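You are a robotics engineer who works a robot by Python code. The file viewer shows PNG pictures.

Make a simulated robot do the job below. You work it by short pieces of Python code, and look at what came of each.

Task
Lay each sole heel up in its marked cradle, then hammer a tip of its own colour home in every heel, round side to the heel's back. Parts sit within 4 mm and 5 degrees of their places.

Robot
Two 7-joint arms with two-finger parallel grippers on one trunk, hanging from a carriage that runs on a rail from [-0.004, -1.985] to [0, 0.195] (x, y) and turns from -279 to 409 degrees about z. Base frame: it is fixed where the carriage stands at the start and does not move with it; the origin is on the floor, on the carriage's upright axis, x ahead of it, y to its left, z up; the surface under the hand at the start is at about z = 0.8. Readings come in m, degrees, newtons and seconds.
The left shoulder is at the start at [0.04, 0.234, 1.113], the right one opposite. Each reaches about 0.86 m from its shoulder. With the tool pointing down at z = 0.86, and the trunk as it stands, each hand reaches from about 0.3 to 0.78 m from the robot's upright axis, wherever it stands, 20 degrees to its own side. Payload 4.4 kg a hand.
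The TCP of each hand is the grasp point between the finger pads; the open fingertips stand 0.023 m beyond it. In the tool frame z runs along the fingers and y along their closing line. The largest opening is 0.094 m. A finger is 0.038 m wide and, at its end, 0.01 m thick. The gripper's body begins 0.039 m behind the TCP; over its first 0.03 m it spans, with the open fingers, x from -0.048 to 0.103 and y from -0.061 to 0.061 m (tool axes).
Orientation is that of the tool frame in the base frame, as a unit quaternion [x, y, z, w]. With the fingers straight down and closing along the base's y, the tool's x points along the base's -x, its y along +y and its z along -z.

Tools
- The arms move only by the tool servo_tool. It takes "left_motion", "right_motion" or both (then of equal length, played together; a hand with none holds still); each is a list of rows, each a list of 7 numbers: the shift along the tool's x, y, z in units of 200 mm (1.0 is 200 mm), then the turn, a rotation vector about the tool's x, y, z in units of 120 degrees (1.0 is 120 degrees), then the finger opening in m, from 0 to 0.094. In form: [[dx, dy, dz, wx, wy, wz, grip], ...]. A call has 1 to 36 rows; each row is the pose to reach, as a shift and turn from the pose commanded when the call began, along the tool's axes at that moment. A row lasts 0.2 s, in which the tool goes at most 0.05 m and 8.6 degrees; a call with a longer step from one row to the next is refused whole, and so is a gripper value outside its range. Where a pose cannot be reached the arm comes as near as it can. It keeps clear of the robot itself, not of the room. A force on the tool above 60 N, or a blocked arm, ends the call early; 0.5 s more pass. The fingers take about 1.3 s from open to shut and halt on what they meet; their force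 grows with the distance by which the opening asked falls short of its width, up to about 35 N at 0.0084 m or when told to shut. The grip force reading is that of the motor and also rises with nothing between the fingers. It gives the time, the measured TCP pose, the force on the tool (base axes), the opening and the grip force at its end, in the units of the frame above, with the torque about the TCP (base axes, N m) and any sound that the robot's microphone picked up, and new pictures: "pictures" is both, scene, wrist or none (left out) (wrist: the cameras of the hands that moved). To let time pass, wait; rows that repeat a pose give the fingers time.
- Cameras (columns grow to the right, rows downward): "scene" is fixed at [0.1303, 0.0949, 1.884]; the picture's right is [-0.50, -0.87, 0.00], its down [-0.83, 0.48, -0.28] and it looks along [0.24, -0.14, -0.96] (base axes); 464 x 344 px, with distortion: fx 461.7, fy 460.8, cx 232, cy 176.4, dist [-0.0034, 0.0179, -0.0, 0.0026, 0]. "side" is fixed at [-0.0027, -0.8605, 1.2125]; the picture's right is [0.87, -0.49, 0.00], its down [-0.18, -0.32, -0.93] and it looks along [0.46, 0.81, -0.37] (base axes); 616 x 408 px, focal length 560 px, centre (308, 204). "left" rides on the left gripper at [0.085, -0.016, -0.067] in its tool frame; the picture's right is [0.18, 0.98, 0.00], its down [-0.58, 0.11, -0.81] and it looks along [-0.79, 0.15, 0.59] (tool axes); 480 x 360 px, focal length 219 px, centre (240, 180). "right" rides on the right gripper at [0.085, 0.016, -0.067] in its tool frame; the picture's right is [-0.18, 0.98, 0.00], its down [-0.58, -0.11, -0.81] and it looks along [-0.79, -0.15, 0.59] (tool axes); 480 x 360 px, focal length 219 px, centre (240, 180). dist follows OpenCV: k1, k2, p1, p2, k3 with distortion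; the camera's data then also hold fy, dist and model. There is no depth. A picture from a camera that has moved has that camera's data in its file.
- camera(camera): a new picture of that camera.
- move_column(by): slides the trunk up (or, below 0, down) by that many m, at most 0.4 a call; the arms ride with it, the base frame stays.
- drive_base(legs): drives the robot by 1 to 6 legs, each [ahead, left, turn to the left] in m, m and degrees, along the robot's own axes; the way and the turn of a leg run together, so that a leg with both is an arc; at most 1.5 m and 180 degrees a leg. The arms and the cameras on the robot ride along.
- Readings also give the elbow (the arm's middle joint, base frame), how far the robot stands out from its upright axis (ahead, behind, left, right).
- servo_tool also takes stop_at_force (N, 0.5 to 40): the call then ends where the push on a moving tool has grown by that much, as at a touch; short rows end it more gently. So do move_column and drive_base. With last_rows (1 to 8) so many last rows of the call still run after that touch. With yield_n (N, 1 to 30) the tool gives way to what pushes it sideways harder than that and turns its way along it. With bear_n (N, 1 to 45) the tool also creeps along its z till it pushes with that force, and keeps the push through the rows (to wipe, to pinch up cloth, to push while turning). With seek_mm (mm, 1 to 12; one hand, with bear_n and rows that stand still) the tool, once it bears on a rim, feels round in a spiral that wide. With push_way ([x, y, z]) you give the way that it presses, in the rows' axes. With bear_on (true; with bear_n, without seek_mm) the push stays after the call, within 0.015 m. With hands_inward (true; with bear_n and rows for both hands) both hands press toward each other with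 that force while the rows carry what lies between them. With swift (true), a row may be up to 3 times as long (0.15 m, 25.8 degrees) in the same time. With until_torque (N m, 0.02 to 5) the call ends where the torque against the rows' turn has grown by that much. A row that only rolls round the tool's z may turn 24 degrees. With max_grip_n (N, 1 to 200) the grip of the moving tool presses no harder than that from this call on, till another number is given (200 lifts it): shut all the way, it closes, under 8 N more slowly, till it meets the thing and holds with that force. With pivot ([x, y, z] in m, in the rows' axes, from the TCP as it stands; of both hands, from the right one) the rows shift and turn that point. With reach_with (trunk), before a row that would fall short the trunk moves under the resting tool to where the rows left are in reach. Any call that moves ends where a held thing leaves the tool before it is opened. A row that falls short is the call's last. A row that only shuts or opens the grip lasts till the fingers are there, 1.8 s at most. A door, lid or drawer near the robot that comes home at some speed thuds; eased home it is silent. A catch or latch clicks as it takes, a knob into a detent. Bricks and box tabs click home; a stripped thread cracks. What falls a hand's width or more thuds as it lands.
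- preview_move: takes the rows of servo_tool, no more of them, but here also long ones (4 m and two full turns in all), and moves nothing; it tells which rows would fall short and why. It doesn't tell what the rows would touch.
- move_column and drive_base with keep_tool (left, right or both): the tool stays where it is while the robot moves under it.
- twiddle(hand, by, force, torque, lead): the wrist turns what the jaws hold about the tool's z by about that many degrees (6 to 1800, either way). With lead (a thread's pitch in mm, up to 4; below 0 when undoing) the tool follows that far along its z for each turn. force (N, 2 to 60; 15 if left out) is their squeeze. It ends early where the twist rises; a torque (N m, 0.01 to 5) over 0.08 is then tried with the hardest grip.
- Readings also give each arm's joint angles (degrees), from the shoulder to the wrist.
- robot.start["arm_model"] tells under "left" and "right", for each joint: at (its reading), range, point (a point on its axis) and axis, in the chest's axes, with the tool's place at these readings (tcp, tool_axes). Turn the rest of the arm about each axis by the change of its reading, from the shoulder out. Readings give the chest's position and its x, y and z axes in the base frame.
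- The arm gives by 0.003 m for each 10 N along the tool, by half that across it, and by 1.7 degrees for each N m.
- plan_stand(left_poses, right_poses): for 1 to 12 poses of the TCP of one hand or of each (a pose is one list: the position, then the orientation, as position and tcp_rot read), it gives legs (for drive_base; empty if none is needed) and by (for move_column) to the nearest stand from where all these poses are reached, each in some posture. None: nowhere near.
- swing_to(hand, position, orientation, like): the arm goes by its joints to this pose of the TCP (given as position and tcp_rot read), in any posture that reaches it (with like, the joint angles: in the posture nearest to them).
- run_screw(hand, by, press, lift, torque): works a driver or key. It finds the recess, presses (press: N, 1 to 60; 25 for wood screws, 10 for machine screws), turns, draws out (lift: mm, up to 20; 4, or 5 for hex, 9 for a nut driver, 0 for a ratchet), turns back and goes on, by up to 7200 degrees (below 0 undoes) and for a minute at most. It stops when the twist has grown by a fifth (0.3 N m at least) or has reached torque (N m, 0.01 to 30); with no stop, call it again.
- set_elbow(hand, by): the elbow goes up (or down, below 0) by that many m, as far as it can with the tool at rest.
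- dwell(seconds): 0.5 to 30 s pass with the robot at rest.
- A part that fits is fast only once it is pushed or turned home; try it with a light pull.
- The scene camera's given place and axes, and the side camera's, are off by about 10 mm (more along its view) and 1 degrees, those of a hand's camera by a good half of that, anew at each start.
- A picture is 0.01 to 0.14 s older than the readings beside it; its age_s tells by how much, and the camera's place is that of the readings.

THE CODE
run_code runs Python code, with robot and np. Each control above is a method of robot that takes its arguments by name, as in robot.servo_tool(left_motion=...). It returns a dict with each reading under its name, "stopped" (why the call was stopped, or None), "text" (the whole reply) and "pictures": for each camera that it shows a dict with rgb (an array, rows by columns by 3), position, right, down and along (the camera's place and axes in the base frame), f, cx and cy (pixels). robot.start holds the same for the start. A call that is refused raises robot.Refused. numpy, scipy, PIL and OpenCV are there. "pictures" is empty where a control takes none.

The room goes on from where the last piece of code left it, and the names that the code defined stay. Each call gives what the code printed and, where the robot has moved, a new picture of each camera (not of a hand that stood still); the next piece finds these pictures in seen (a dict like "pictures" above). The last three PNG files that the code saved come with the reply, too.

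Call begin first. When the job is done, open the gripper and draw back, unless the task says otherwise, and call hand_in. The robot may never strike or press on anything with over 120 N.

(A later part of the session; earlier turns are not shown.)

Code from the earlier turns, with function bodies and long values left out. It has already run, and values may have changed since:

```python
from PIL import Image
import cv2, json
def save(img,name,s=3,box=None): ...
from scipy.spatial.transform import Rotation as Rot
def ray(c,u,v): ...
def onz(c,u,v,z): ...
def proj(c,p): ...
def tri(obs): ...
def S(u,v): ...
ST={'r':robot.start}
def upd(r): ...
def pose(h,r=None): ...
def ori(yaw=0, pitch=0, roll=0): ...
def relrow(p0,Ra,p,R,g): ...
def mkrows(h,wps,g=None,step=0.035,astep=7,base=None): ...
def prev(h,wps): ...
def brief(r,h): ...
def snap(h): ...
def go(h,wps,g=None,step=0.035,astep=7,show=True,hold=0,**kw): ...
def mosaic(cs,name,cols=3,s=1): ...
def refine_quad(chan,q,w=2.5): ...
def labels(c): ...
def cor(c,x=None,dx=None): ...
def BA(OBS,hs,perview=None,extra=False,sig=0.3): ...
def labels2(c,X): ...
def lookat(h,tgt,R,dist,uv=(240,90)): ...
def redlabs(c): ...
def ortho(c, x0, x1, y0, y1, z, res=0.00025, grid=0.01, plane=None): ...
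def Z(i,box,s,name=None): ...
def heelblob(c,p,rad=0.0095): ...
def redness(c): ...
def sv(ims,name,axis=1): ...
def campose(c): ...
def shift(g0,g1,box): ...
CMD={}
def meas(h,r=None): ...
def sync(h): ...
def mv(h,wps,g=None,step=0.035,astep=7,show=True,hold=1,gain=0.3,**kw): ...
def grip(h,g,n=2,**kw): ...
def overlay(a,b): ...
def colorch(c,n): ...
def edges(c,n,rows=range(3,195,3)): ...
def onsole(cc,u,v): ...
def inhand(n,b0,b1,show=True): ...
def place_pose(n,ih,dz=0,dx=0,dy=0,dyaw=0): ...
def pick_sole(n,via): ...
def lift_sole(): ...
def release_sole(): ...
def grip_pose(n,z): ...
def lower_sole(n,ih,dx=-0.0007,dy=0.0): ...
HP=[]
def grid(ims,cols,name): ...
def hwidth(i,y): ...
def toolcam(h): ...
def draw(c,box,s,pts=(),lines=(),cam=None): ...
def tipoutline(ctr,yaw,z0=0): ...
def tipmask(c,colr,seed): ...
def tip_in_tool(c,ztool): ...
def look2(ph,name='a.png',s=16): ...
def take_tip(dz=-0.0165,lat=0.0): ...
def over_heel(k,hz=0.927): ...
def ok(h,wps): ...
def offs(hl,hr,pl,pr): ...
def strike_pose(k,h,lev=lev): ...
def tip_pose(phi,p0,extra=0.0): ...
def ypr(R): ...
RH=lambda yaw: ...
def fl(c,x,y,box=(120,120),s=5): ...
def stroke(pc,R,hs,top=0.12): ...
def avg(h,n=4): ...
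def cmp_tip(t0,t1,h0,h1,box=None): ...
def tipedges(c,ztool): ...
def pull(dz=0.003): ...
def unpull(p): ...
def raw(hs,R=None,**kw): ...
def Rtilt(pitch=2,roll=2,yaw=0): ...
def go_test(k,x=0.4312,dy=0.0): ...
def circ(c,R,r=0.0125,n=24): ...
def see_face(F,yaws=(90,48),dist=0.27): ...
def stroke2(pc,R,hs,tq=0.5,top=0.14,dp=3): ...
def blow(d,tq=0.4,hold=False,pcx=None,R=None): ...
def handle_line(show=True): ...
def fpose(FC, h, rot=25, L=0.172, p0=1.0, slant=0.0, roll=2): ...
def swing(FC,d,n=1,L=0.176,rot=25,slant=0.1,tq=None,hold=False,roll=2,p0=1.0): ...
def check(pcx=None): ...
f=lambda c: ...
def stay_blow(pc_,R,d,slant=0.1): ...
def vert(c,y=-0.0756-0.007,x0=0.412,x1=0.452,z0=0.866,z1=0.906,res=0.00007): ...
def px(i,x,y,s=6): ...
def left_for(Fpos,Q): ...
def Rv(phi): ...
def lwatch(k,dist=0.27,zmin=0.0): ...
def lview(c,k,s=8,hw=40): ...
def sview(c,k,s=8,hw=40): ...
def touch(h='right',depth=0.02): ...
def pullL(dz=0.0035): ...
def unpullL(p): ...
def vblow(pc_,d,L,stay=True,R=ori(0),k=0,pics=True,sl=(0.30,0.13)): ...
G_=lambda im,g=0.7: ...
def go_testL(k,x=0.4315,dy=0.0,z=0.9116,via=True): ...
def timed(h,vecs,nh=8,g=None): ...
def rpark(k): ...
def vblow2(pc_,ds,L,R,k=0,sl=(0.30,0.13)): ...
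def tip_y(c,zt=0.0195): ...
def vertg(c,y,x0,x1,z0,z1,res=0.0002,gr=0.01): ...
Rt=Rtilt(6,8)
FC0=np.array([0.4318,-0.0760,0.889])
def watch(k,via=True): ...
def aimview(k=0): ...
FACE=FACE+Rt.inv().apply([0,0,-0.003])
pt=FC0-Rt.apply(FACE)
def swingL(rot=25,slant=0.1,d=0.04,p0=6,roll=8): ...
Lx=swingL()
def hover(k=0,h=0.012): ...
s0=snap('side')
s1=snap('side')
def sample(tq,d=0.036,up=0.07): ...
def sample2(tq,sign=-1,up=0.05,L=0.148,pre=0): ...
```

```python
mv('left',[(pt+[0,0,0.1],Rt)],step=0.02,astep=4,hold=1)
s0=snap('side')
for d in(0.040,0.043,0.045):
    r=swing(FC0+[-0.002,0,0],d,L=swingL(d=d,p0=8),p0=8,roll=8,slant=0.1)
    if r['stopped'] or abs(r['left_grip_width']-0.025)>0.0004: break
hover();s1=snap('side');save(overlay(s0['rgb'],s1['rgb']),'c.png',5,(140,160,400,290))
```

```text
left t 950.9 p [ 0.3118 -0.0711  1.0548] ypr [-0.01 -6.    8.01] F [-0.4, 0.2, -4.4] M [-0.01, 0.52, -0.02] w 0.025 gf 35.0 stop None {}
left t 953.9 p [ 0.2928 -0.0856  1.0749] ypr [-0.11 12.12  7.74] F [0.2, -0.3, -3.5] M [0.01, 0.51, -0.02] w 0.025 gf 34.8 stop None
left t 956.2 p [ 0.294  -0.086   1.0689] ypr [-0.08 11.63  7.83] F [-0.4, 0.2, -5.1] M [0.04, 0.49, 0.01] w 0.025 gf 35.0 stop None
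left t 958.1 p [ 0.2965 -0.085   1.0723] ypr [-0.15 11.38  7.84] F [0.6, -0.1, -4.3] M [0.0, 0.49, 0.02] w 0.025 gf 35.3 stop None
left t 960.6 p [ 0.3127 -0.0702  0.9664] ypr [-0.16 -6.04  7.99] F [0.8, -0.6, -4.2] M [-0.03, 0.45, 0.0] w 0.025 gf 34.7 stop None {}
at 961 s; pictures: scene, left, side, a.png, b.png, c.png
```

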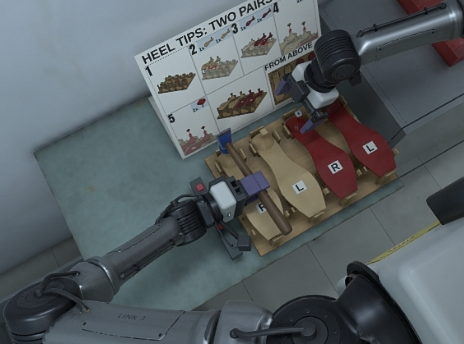

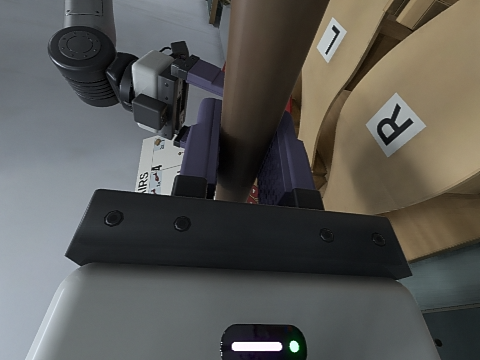

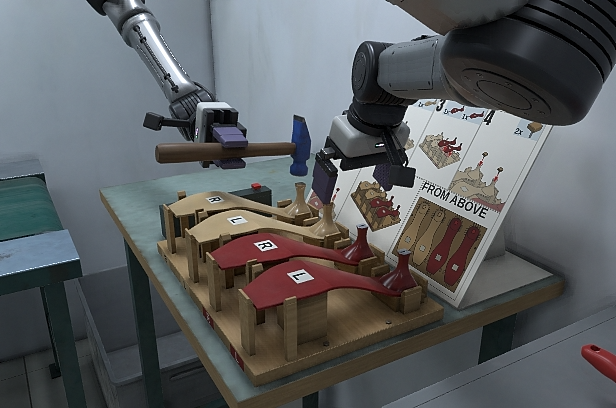

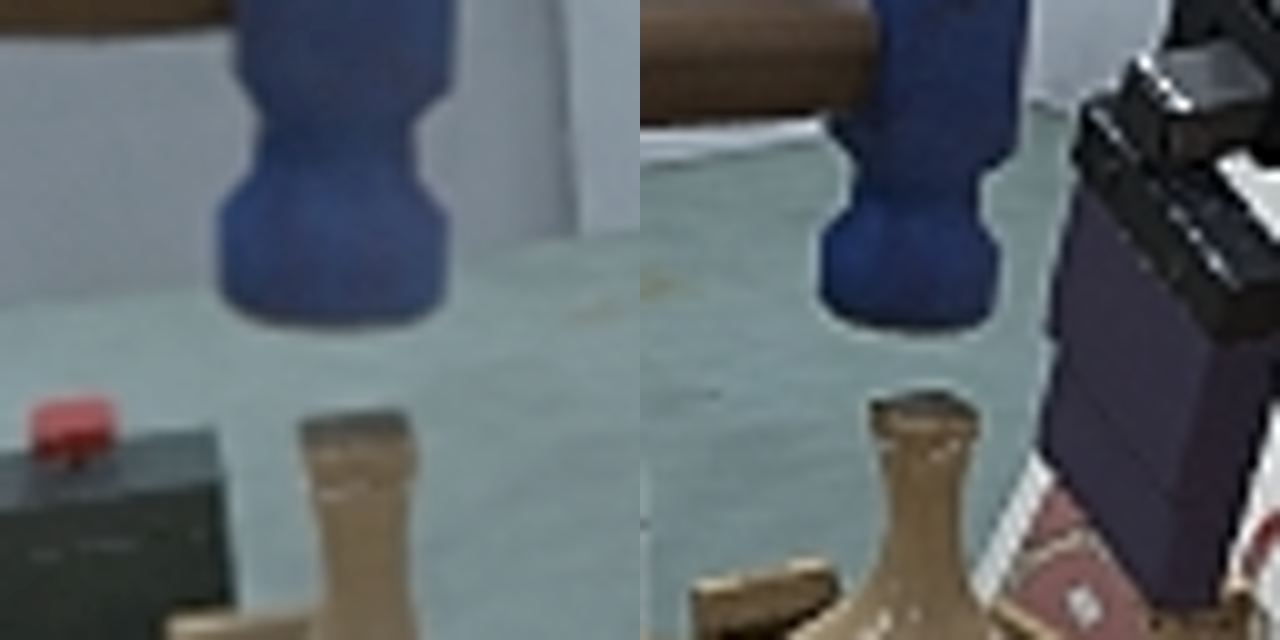

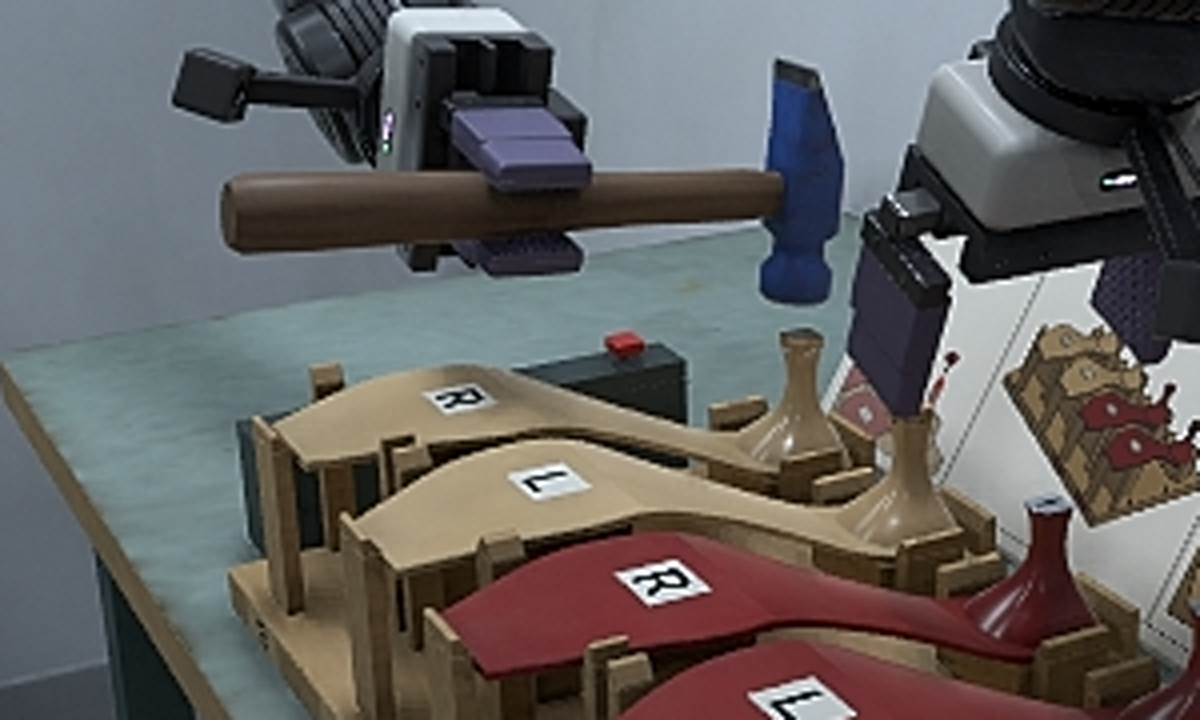

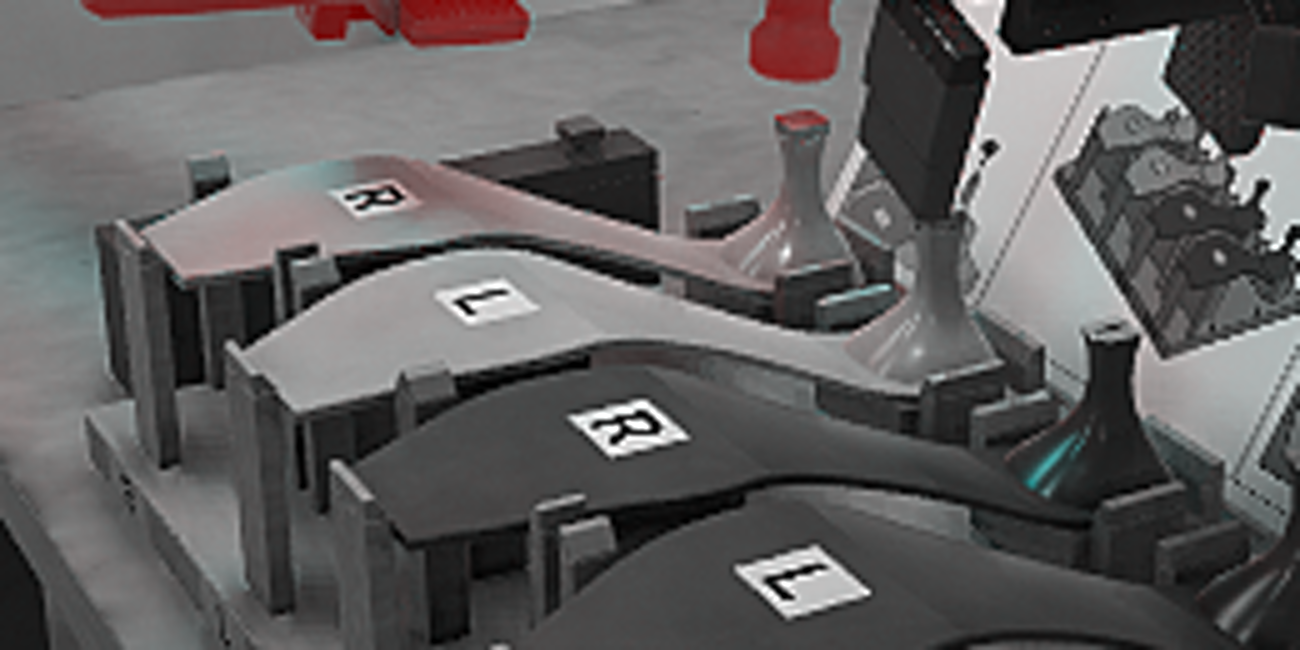

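```python
print(ST['r']['left_joint angles'],ST['r']['left_elbow'])
FACE=FACE+Rt.inv().apply([-0.002,0.0015,0.0015]);pt=FC0-Rt.apply(FACE)
mv('left',[(pt+[0,0,0.1],Rt)],step=0.02,astep=4,hold=1)
for d in(0.044,0.046,0.042,0.045):
    r=swing(FC0+[-0.001,0,0],d,L=swingL(d=d,p0=8),p0=8,roll=8,slant=0.1);print(r['left_joint angles'])
    if r['stopped'] or abs(r['left_grip_width']-0.025)>0.0004: break
hover();s1=snap('side');save(overlay(s0['rgb'],s1['rgb']),'c.png',5,(140,160,400,290))
```

```text
[54.4, 52.7, -114.6, 106.3, 16.7, 34.0, 117.7] [0.2346, 0.3126, 1.2076]
left t 962.3 p [ 0.3138 -0.0721  1.0521] ypr [-0.12 -6.04  7.94] F [0.3, 0.0, -3.8] M [-0.01, 0.5, -0.05] w 0.025 gf 34.6 stop None {}
left t 965.2 p [ 0.2979 -0.0895  1.0674] ypr [-0.07 11.3   8.  ] F [0.0, 0.3, -4.9] M [-0.03, 0.49, -0.01] w 0.025 gf 34.4 stop None
[57.5, 60.5, -107.9, 125.7, 13.8, 19.5, 108.3]
left t 967.3 p [ 0.2989 -0.0895  1.0653] ypr [ 0.28 11.17  7.81] F [0.8, 0.8, -4.7] M [-0.02, 0.49, -0.01] w 0.025 gf 34.5 stop None
[57.1, 60.5, -107.9, 125.3, 14.2, 19.8, 107.7]
left t 969.4 p [ 0.2983 -0.0871  1.0697] ypr [-0.09 11.63  7.91] F [0.2, 0.1, -4.2] M [0.01, 0.51, -0.03] w 0.025 gf 35.2 stop None
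[58.2, 60.9, -108.5, 125.8, 14.0, 20.1, 107.8]
left t 971.5 p [ 0.2968 -0.0874  1.0681] ypr [-0.04 11.14  7.75] F [1.4, 0.4, -4.3] M [-0.01, 0.51, 0.01] w 0.025 gf 35.4 stop None
[58.1, 60.9, -108.8, 125.7, 14.3, 20.2, 107.7]
left t 974.0 p [ 0.3139 -0.0734  0.965 ] ypr [-0.1  -5.8   8.02] F [-0.5, -0.2, -4.6] M [0.0, 0.5, 0.0] w 0.025 gf 35.3 stop None {}
at 974 s; pictures: scene, side, a.png, b.png, c.png
```

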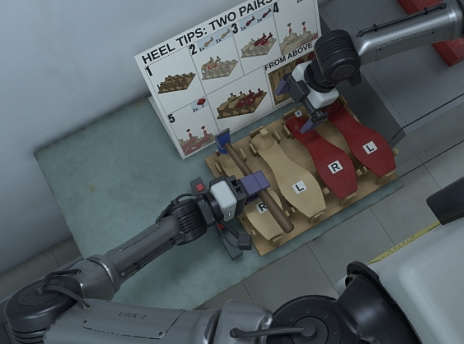

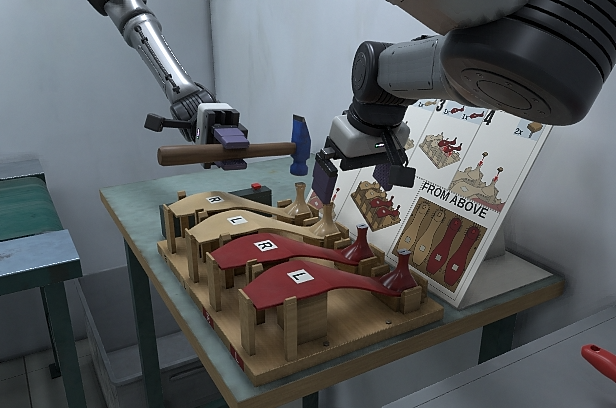

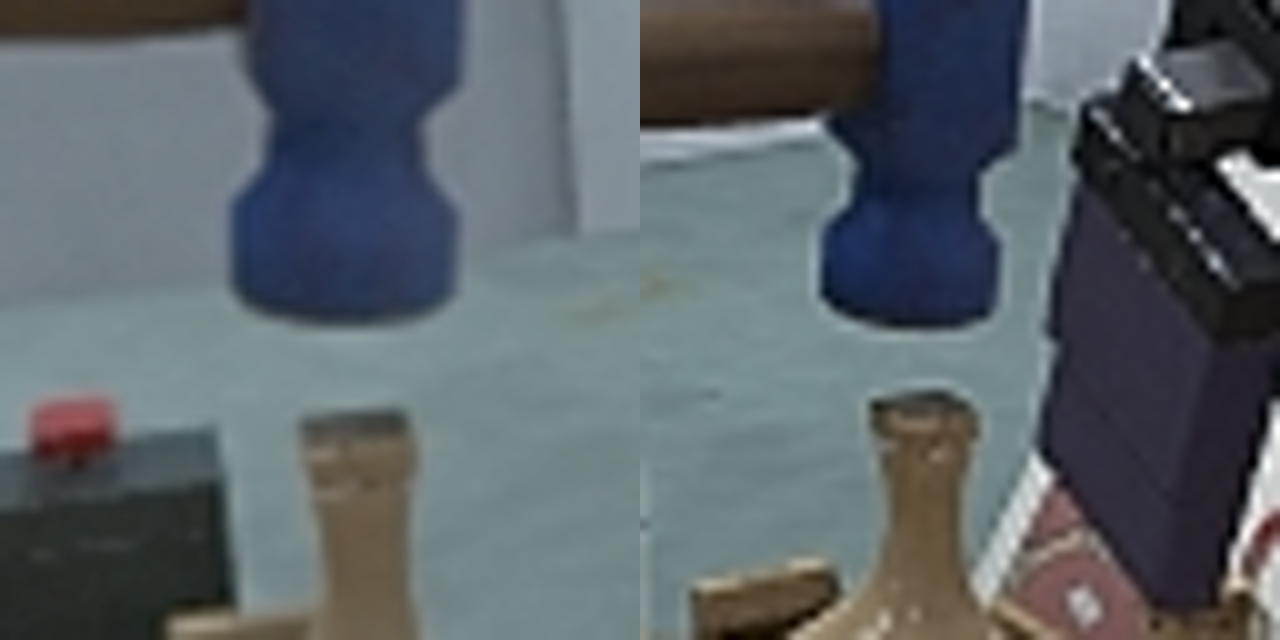

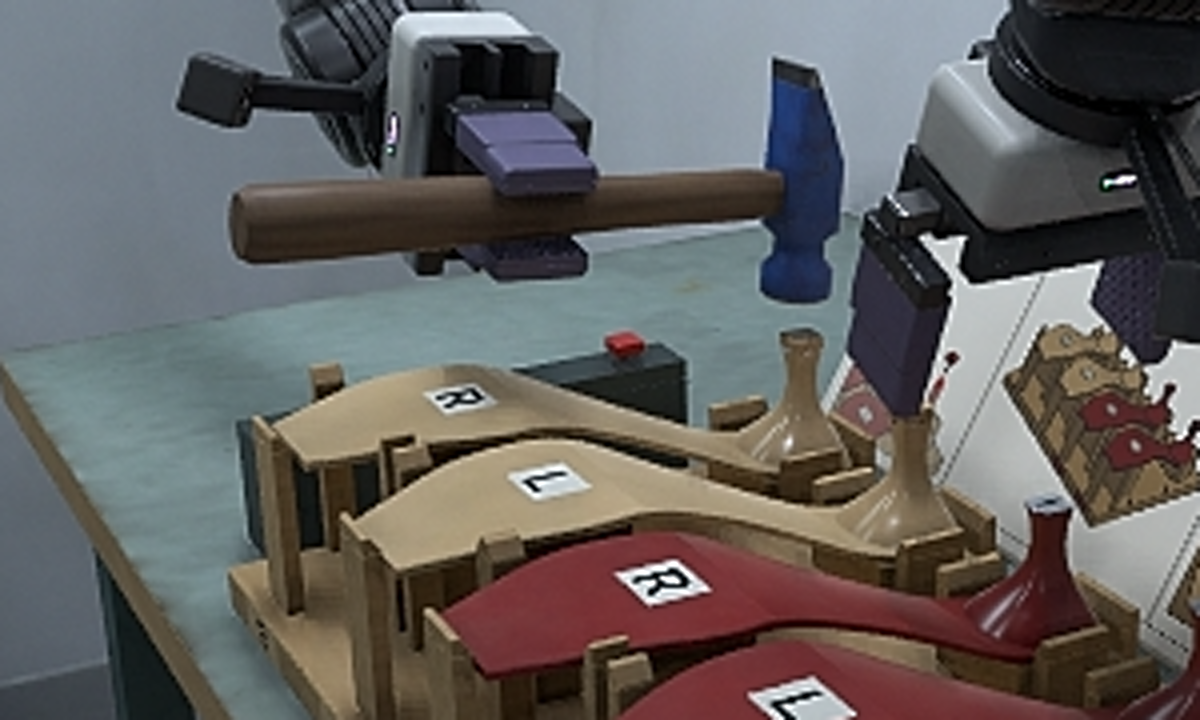

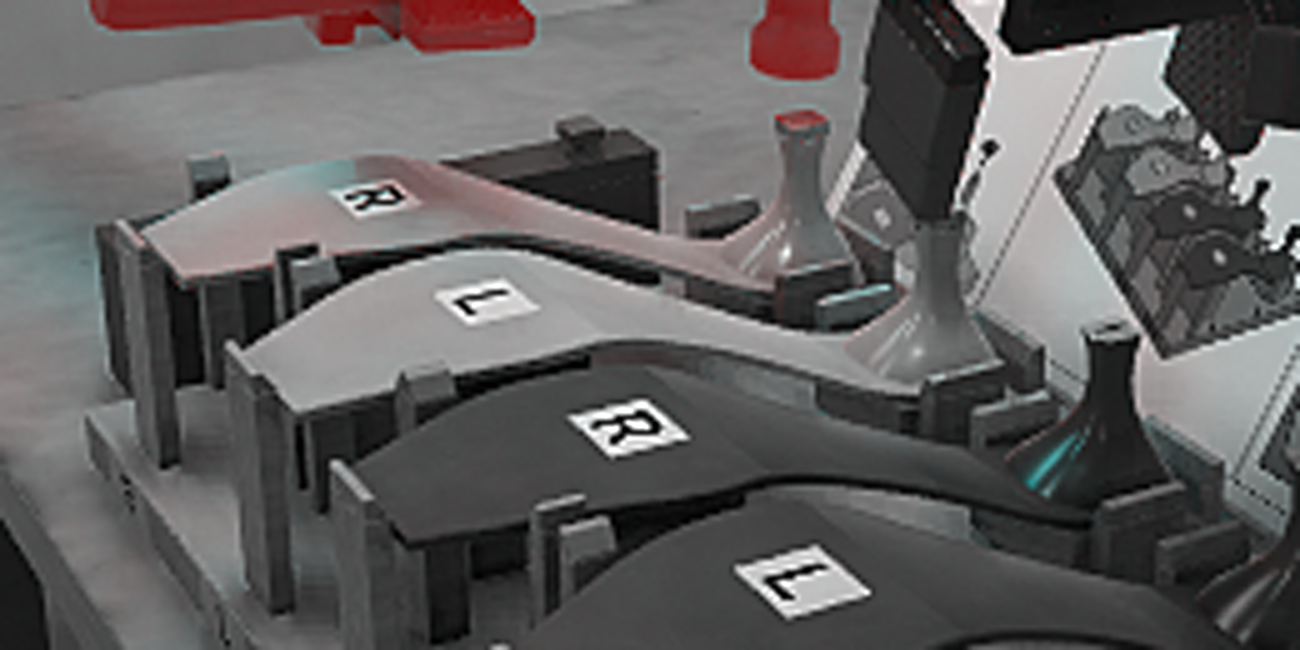

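```python
PARK=(np.array([0.30,0.10,1.05]),Rtilt(0,8))
def lpark(k=0):
    p,R=CMD['left'];w=[([p[0],p[1],1.04],R),(PARK[0]+[0,HP[k][1]-HP[0][1],0],PARK[1])]
    if ok('left',w): mv('left',w,step=0.02,astep=4)
lpark();c=go_test(0,dy=-0.0004);print(tip_y(c))
```

```text
left t 977.3 p [0.3004 0.101  1.0508] ypr [ 0.08 -0.07  7.99] F [-0.2, 0.2, -4.3] M [0.01, 0.54, -0.01] w 0.025 gf 34.7 stop None {}
right t 981.1 p [ 0.431  -0.0777  0.9295] ypr [-0.2   0.18 -0.09] F [-0.4, -0.1, -0.3] M [-0.02, -0.02, 0.01] w 0.0265 gf 0.1 stop None {}
right t 984.1 p [ 0.4316 -0.0764  0.9088] ypr [-0.14  0.24 -0.2 ] F [-0.3, 0.4, -1.2] M [0.01, -0.01, -0.02] w 0.0265 gf 0.0 stop None {}
(np.float64(0.0003624999999999215), np.float64(0.014624999999999912))
at 984 s; pictures: scene, right, left, side, a.png
```

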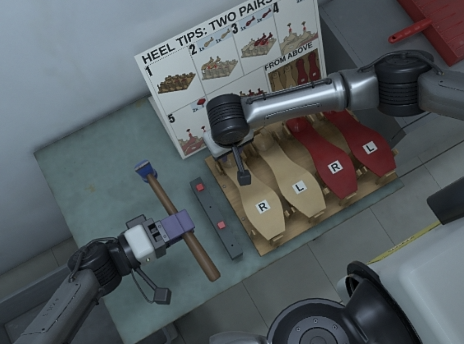

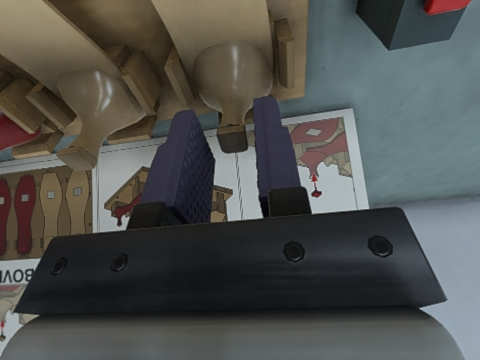

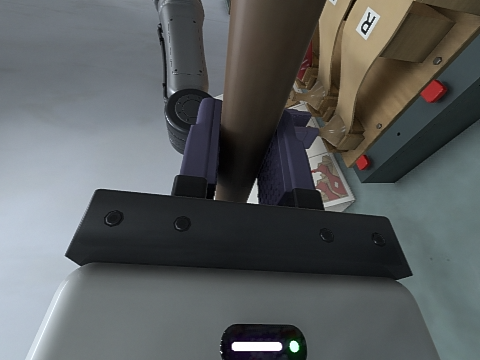

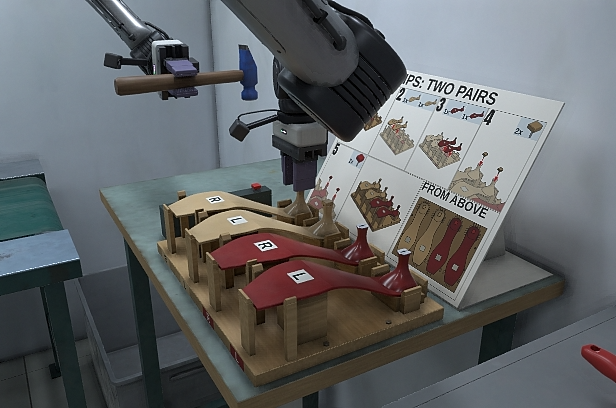

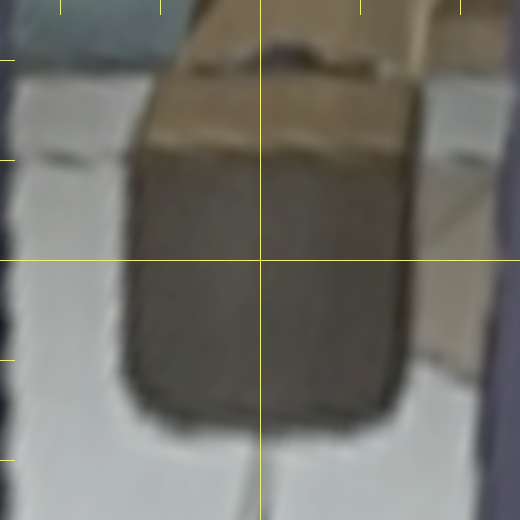

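```python
p,R=CMD['right'];mv('right',[(p+[0,0.0006,0.0006],R)],hold=2,gain=0)
pp=pull(0.0035)
```

```text
right t 984.8 p [ 0.4315 -0.0775  0.9096] ypr [-0.18  0.18 -0.16] F [0.6, -0.1, 0.5] M [0.01, 0.01, 0.0] w 0.0265 gf 0.0 stop None {}
right t 986.6 p [ 0.4319 -0.0773  0.9116] ypr [ 0.23  0.23 -0.23] F [0.0, 0.7, -0.4] M [0.01, 0.05, -0.03] w 0.0144 gf 9.1 stop None
right t 988.8 p [ 0.4312 -0.0762  0.9133] ypr [ 0.34  0.37 -0.16] F [-1.1, 0.4, -0.2] M [0.04, 0.03, -0.01] w 0.0144 gf 9.2 stop None {}
at 989 s; pictures: scene, right, side, a.png, b.png
```

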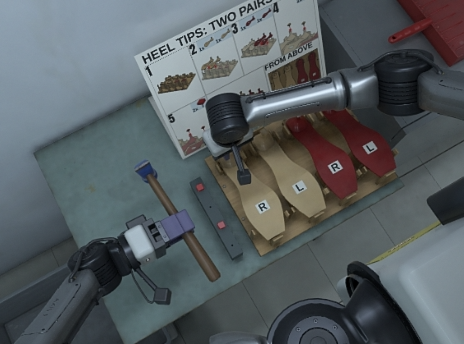

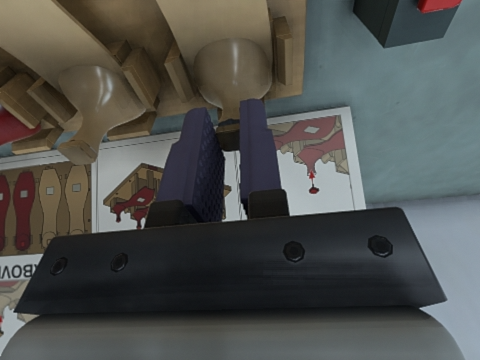

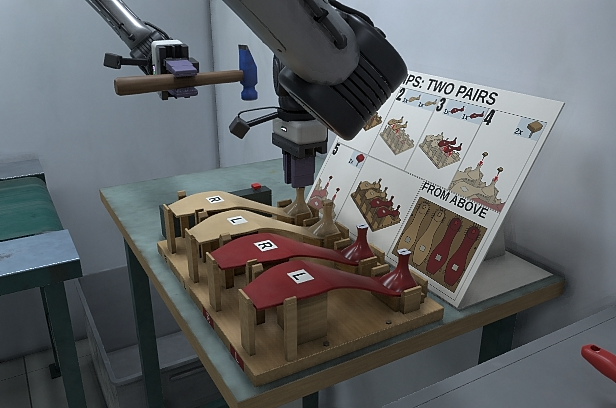

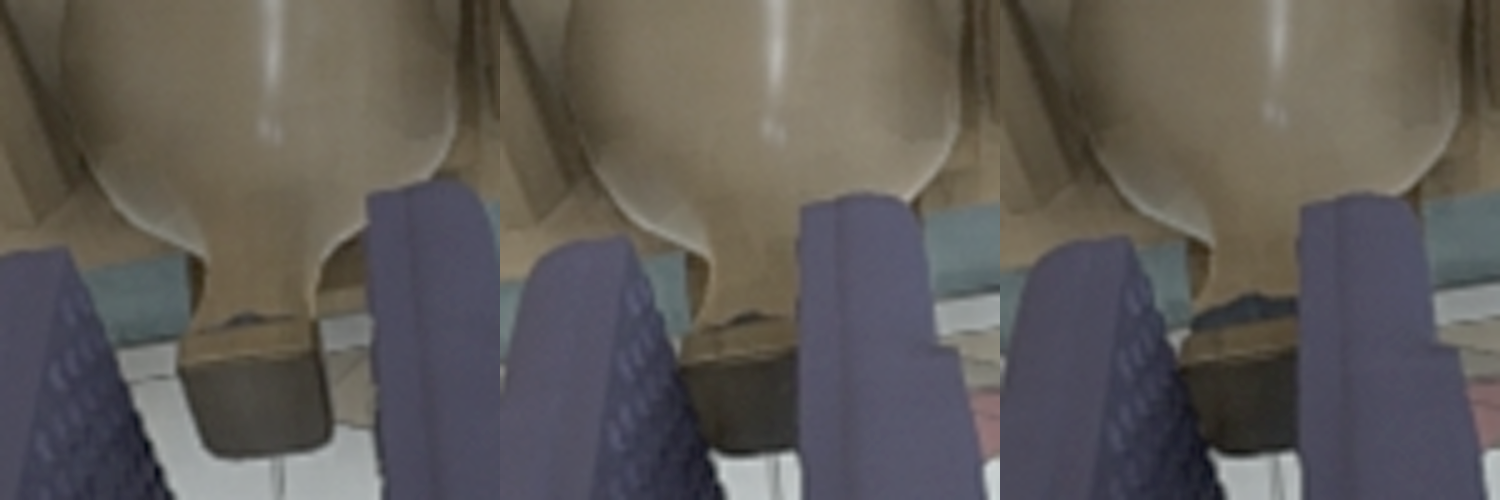

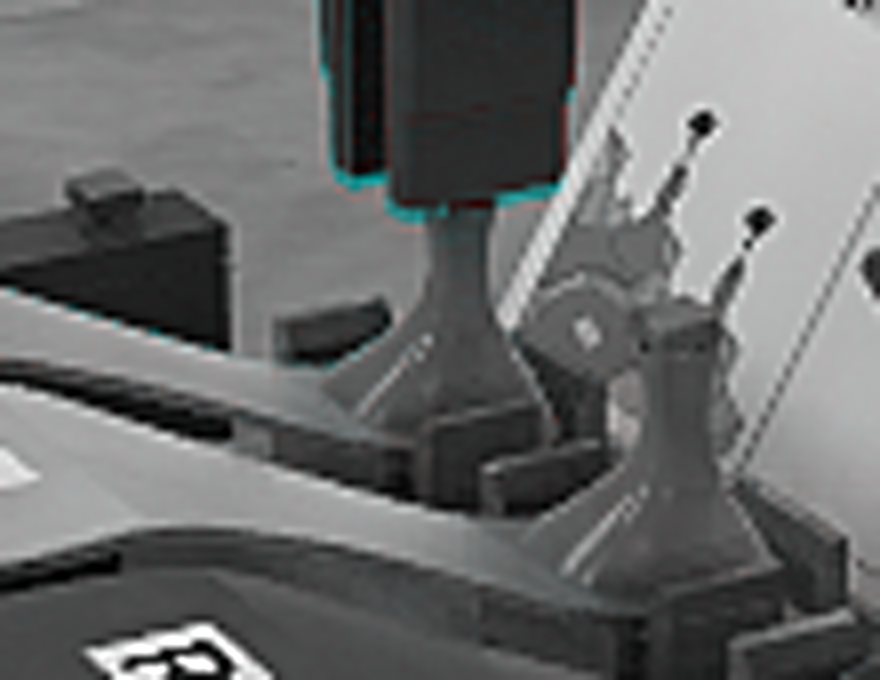

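```python
a=unpull(pp);Image.fromarray(tipedges(a,0.0195)).save('c.png')
w=[([0.43,-0.076,0.985],ori(0)),([0.44,-0.33,0.985],ori(0,-5)),([0.465,-0.335,0.955],ori(0,-10))]
if ok('right',w): mv('right',w,g=0.094,step=0.02,hold=3)
rc=snap('right');Z(rc,(0,0,480,360),3,'a.png')
```

```text
right t 991.1 p [ 0.4316 -0.0762  0.9106] ypr [ 0.17  0.19 -0.16] F [0.1, -0.5, -0.2] M [-0.01, 0.01, 0.03] w 0.0144 gf 9.1 stop stopped in row 9 (right hand): the force on the tool changed by as much as was asked; the commanded pose now lies on the row's line, as far along as the tool got {}
right t 991.9 p [ 0.4311 -0.0768  0.9106] ypr [ 0.23  0.23 -0.23] F [-0.1, 0.0, 0.3] M [0.01, -0.02, 0.01] w 0.0266 gf 0.1 stop None
right t 993.9 p [ 0.4311 -0.0749  0.9606] ypr [ 0.28  0.24 -0.16] F [-0.2, 0.2, -0.1] M [-0.02, 0.01, 0.0] w 0.0266 gf 0.1 stop None {}
right t 997.9 p [ 0.4644 -0.3357  0.9558] ypr [ -0.11 -10.03  -0.25] F [-0.7, -0.3, 0.0] M [-0.01, -0.02, -0.02] w 0.094 gf 0.0 stop None {}
at 998 s; pictures: scene, right, side, c.png, a.png
```

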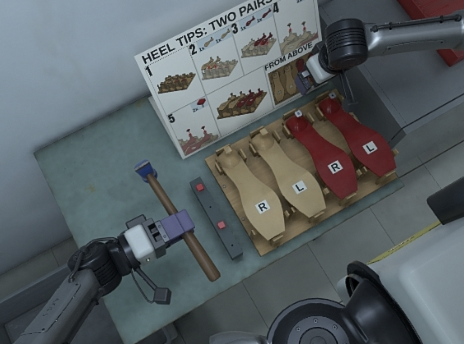

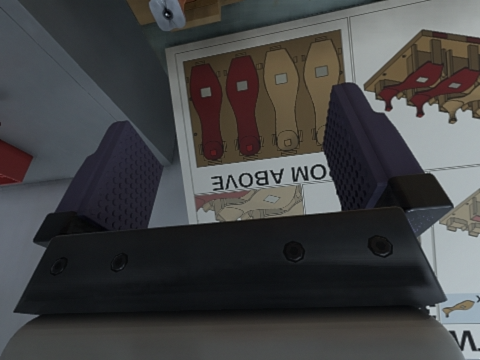

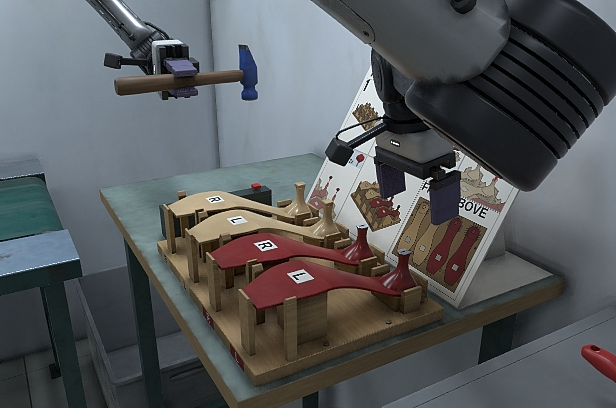

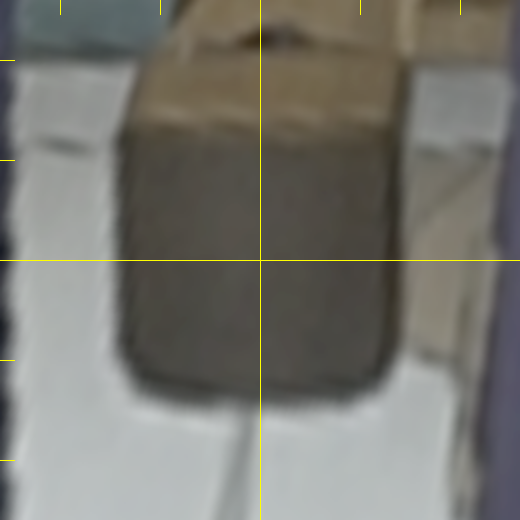

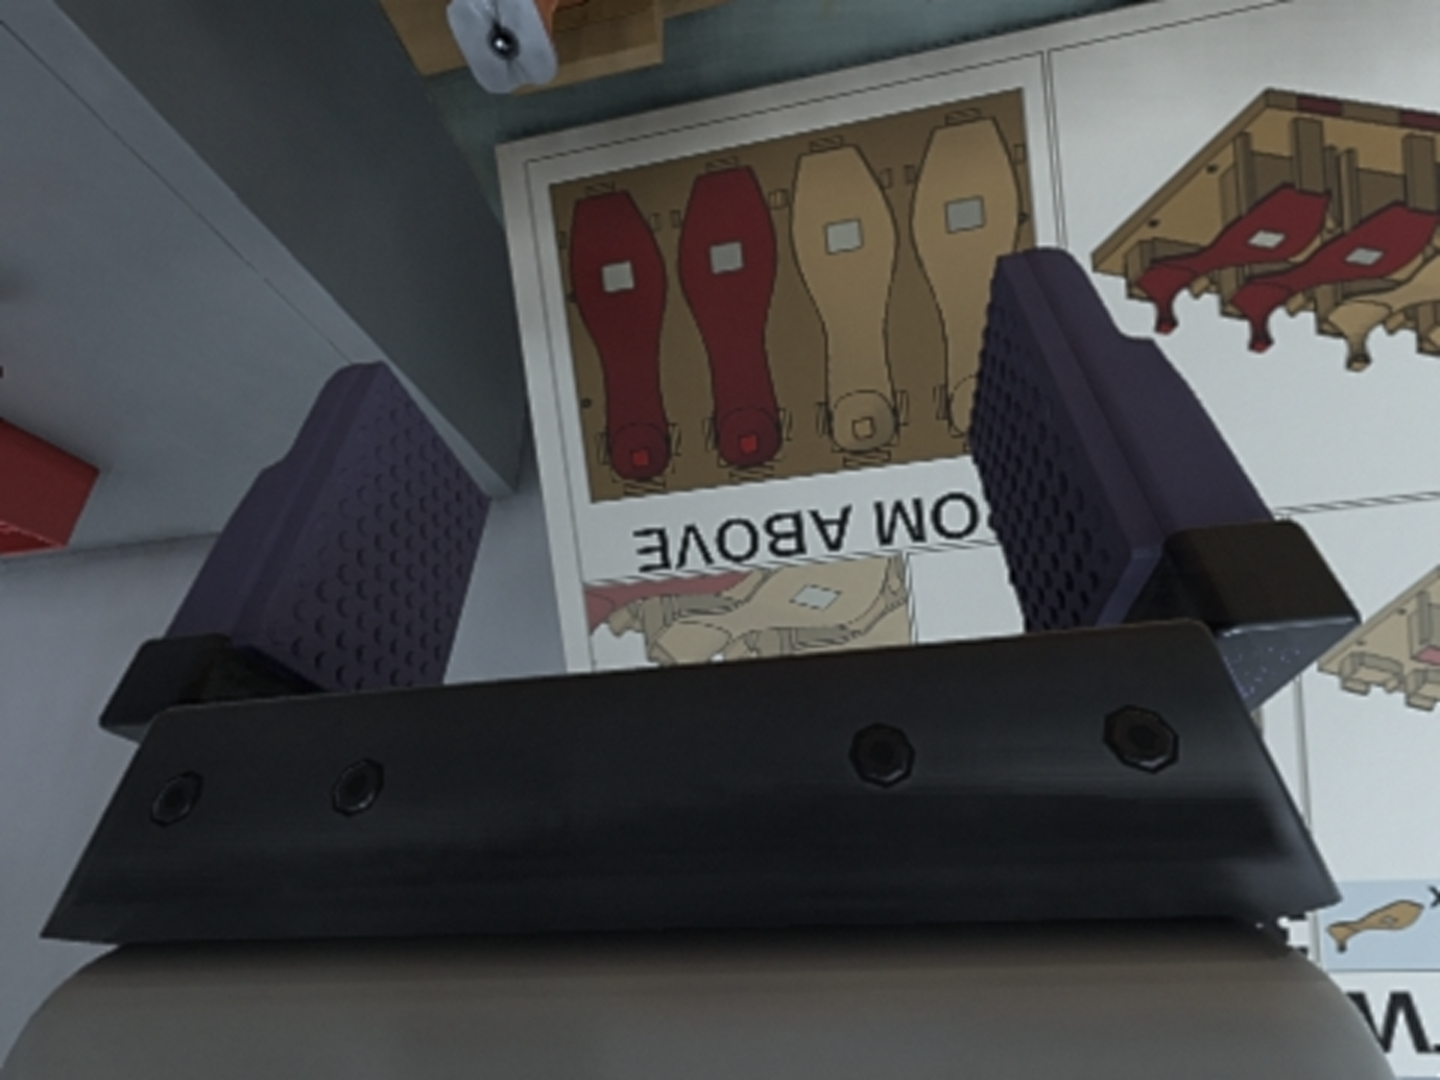

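```python
w=[([0.485,-0.315,0.945],ori(0,-20))]
if ok('right',w): r=mv('right',w,step=0.004,stop_at_force=3,hold=3)
p,R=CMD['right'];frames=[]
for dx,dy,dz in[(0,0,0),(0,0.0012,0),(0,0.0012,0.0012),(0,0,0.0012),(0,-0.0013,0.002),(0,-0.0013,0.0006),(0,0.002,-0.0008),(0,0,-0.0008)]:
    mv('right',[(p+[dx,dy,dz],R)],hold=1,gain=0,show=False);frames.append(avg('right',1)['rgb'])
def superres(frames,box,s=8):
    x0,y0,x1,y1=box;ref=cv2.cvtColor(frames[0][y0:y1,x0:x1],cv2.COLOR_RGB2GRAY).astype(np.float32);acc=0
    for f in frames:
        g=cv2.cvtColor(f[y0:y1,x0:x1],cv2.COLOR_RGB2GRAY).astype(np.float32);W=np.eye(2,3,dtype=np.float32)
        _,W=cv2.findTransformECC(ref,g,W,cv2.MOTION_AFFINE,(3,100,1e-6),None,1)
        ys,xs=np.mgrid[0:(y1-y0)*s,0:(x1-x0)*s].astype(np.float32);xs=(xs+0.5)/s-0.5;ys=(ys+0.5)/s-0.5
        acc=acc+cv2.remap(f.astype(np.float32),W[0,0]*xs+W[0,1]*ys+W[0,2]+x0,W[1,0]*xs+W[1,1]*ys+W[1,2]+y0,cv2.INTER_LANCZOS4)
    a=acc/len(frames);a=a+1.0*(a-cv2.GaussianBlur(a,(0,0),s*0.9));return a.clip(0,255).astype(np.uint8)
Z({'rgb':frames[0]},(0,0,480,360),2,'b.png')
```

```text
right t 1000.3 p [ 0.4845 -0.3145  0.9448] ypr [ -0.17 -19.83   0.15] F [-0.1, -1.0, 0.4] M [0.0, -0.04, 0.01] w 0.094 gf 0.0 stop None {}
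at 1005 s; pictures: scene, right, side, b.png
```

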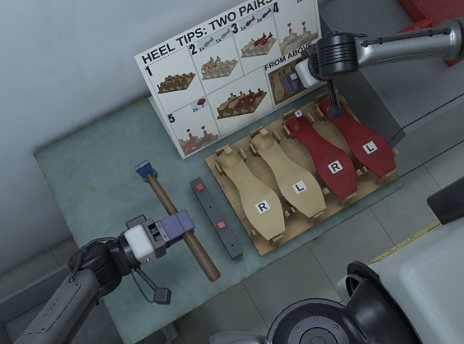

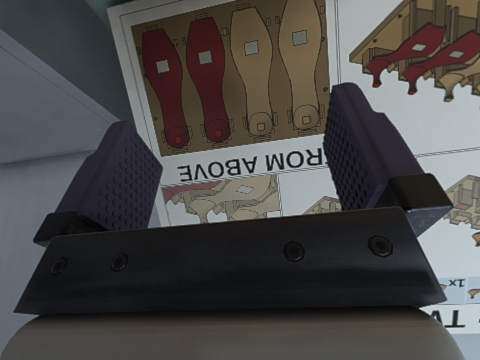

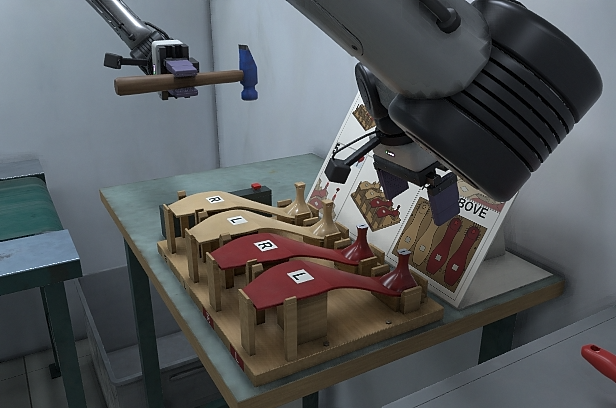

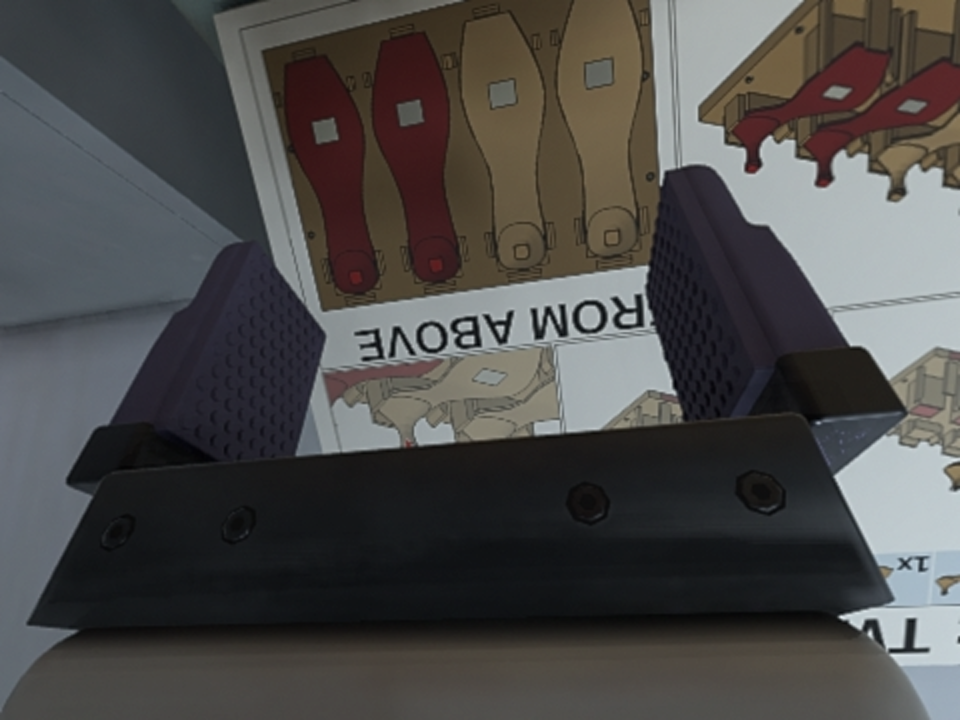

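```python
a=superres(frames,(238,92,324,142),18);Image.fromarray(G_(a)[::-1,::-1]).save('a.png')
a=superres(frames,(135,0,325,155),8);Image.fromarray(G_(a)[::-1,::-1]).save('b.png')
mv('right',[([0.45,-0.31,0.985],ori(0,-8))],step=0.012)
```

```text
right t 1006.1 p [ 0.4498 -0.3101  0.9846] ypr [ 0.23 -8.31  0.02] F [0.1, 0.6, -0.4] M [0.0, 0.01, -0.02] w 0.094 gf 0.0 stop None {}
at 1006 s; pictures: scene, right, side, a.png, b.png
```

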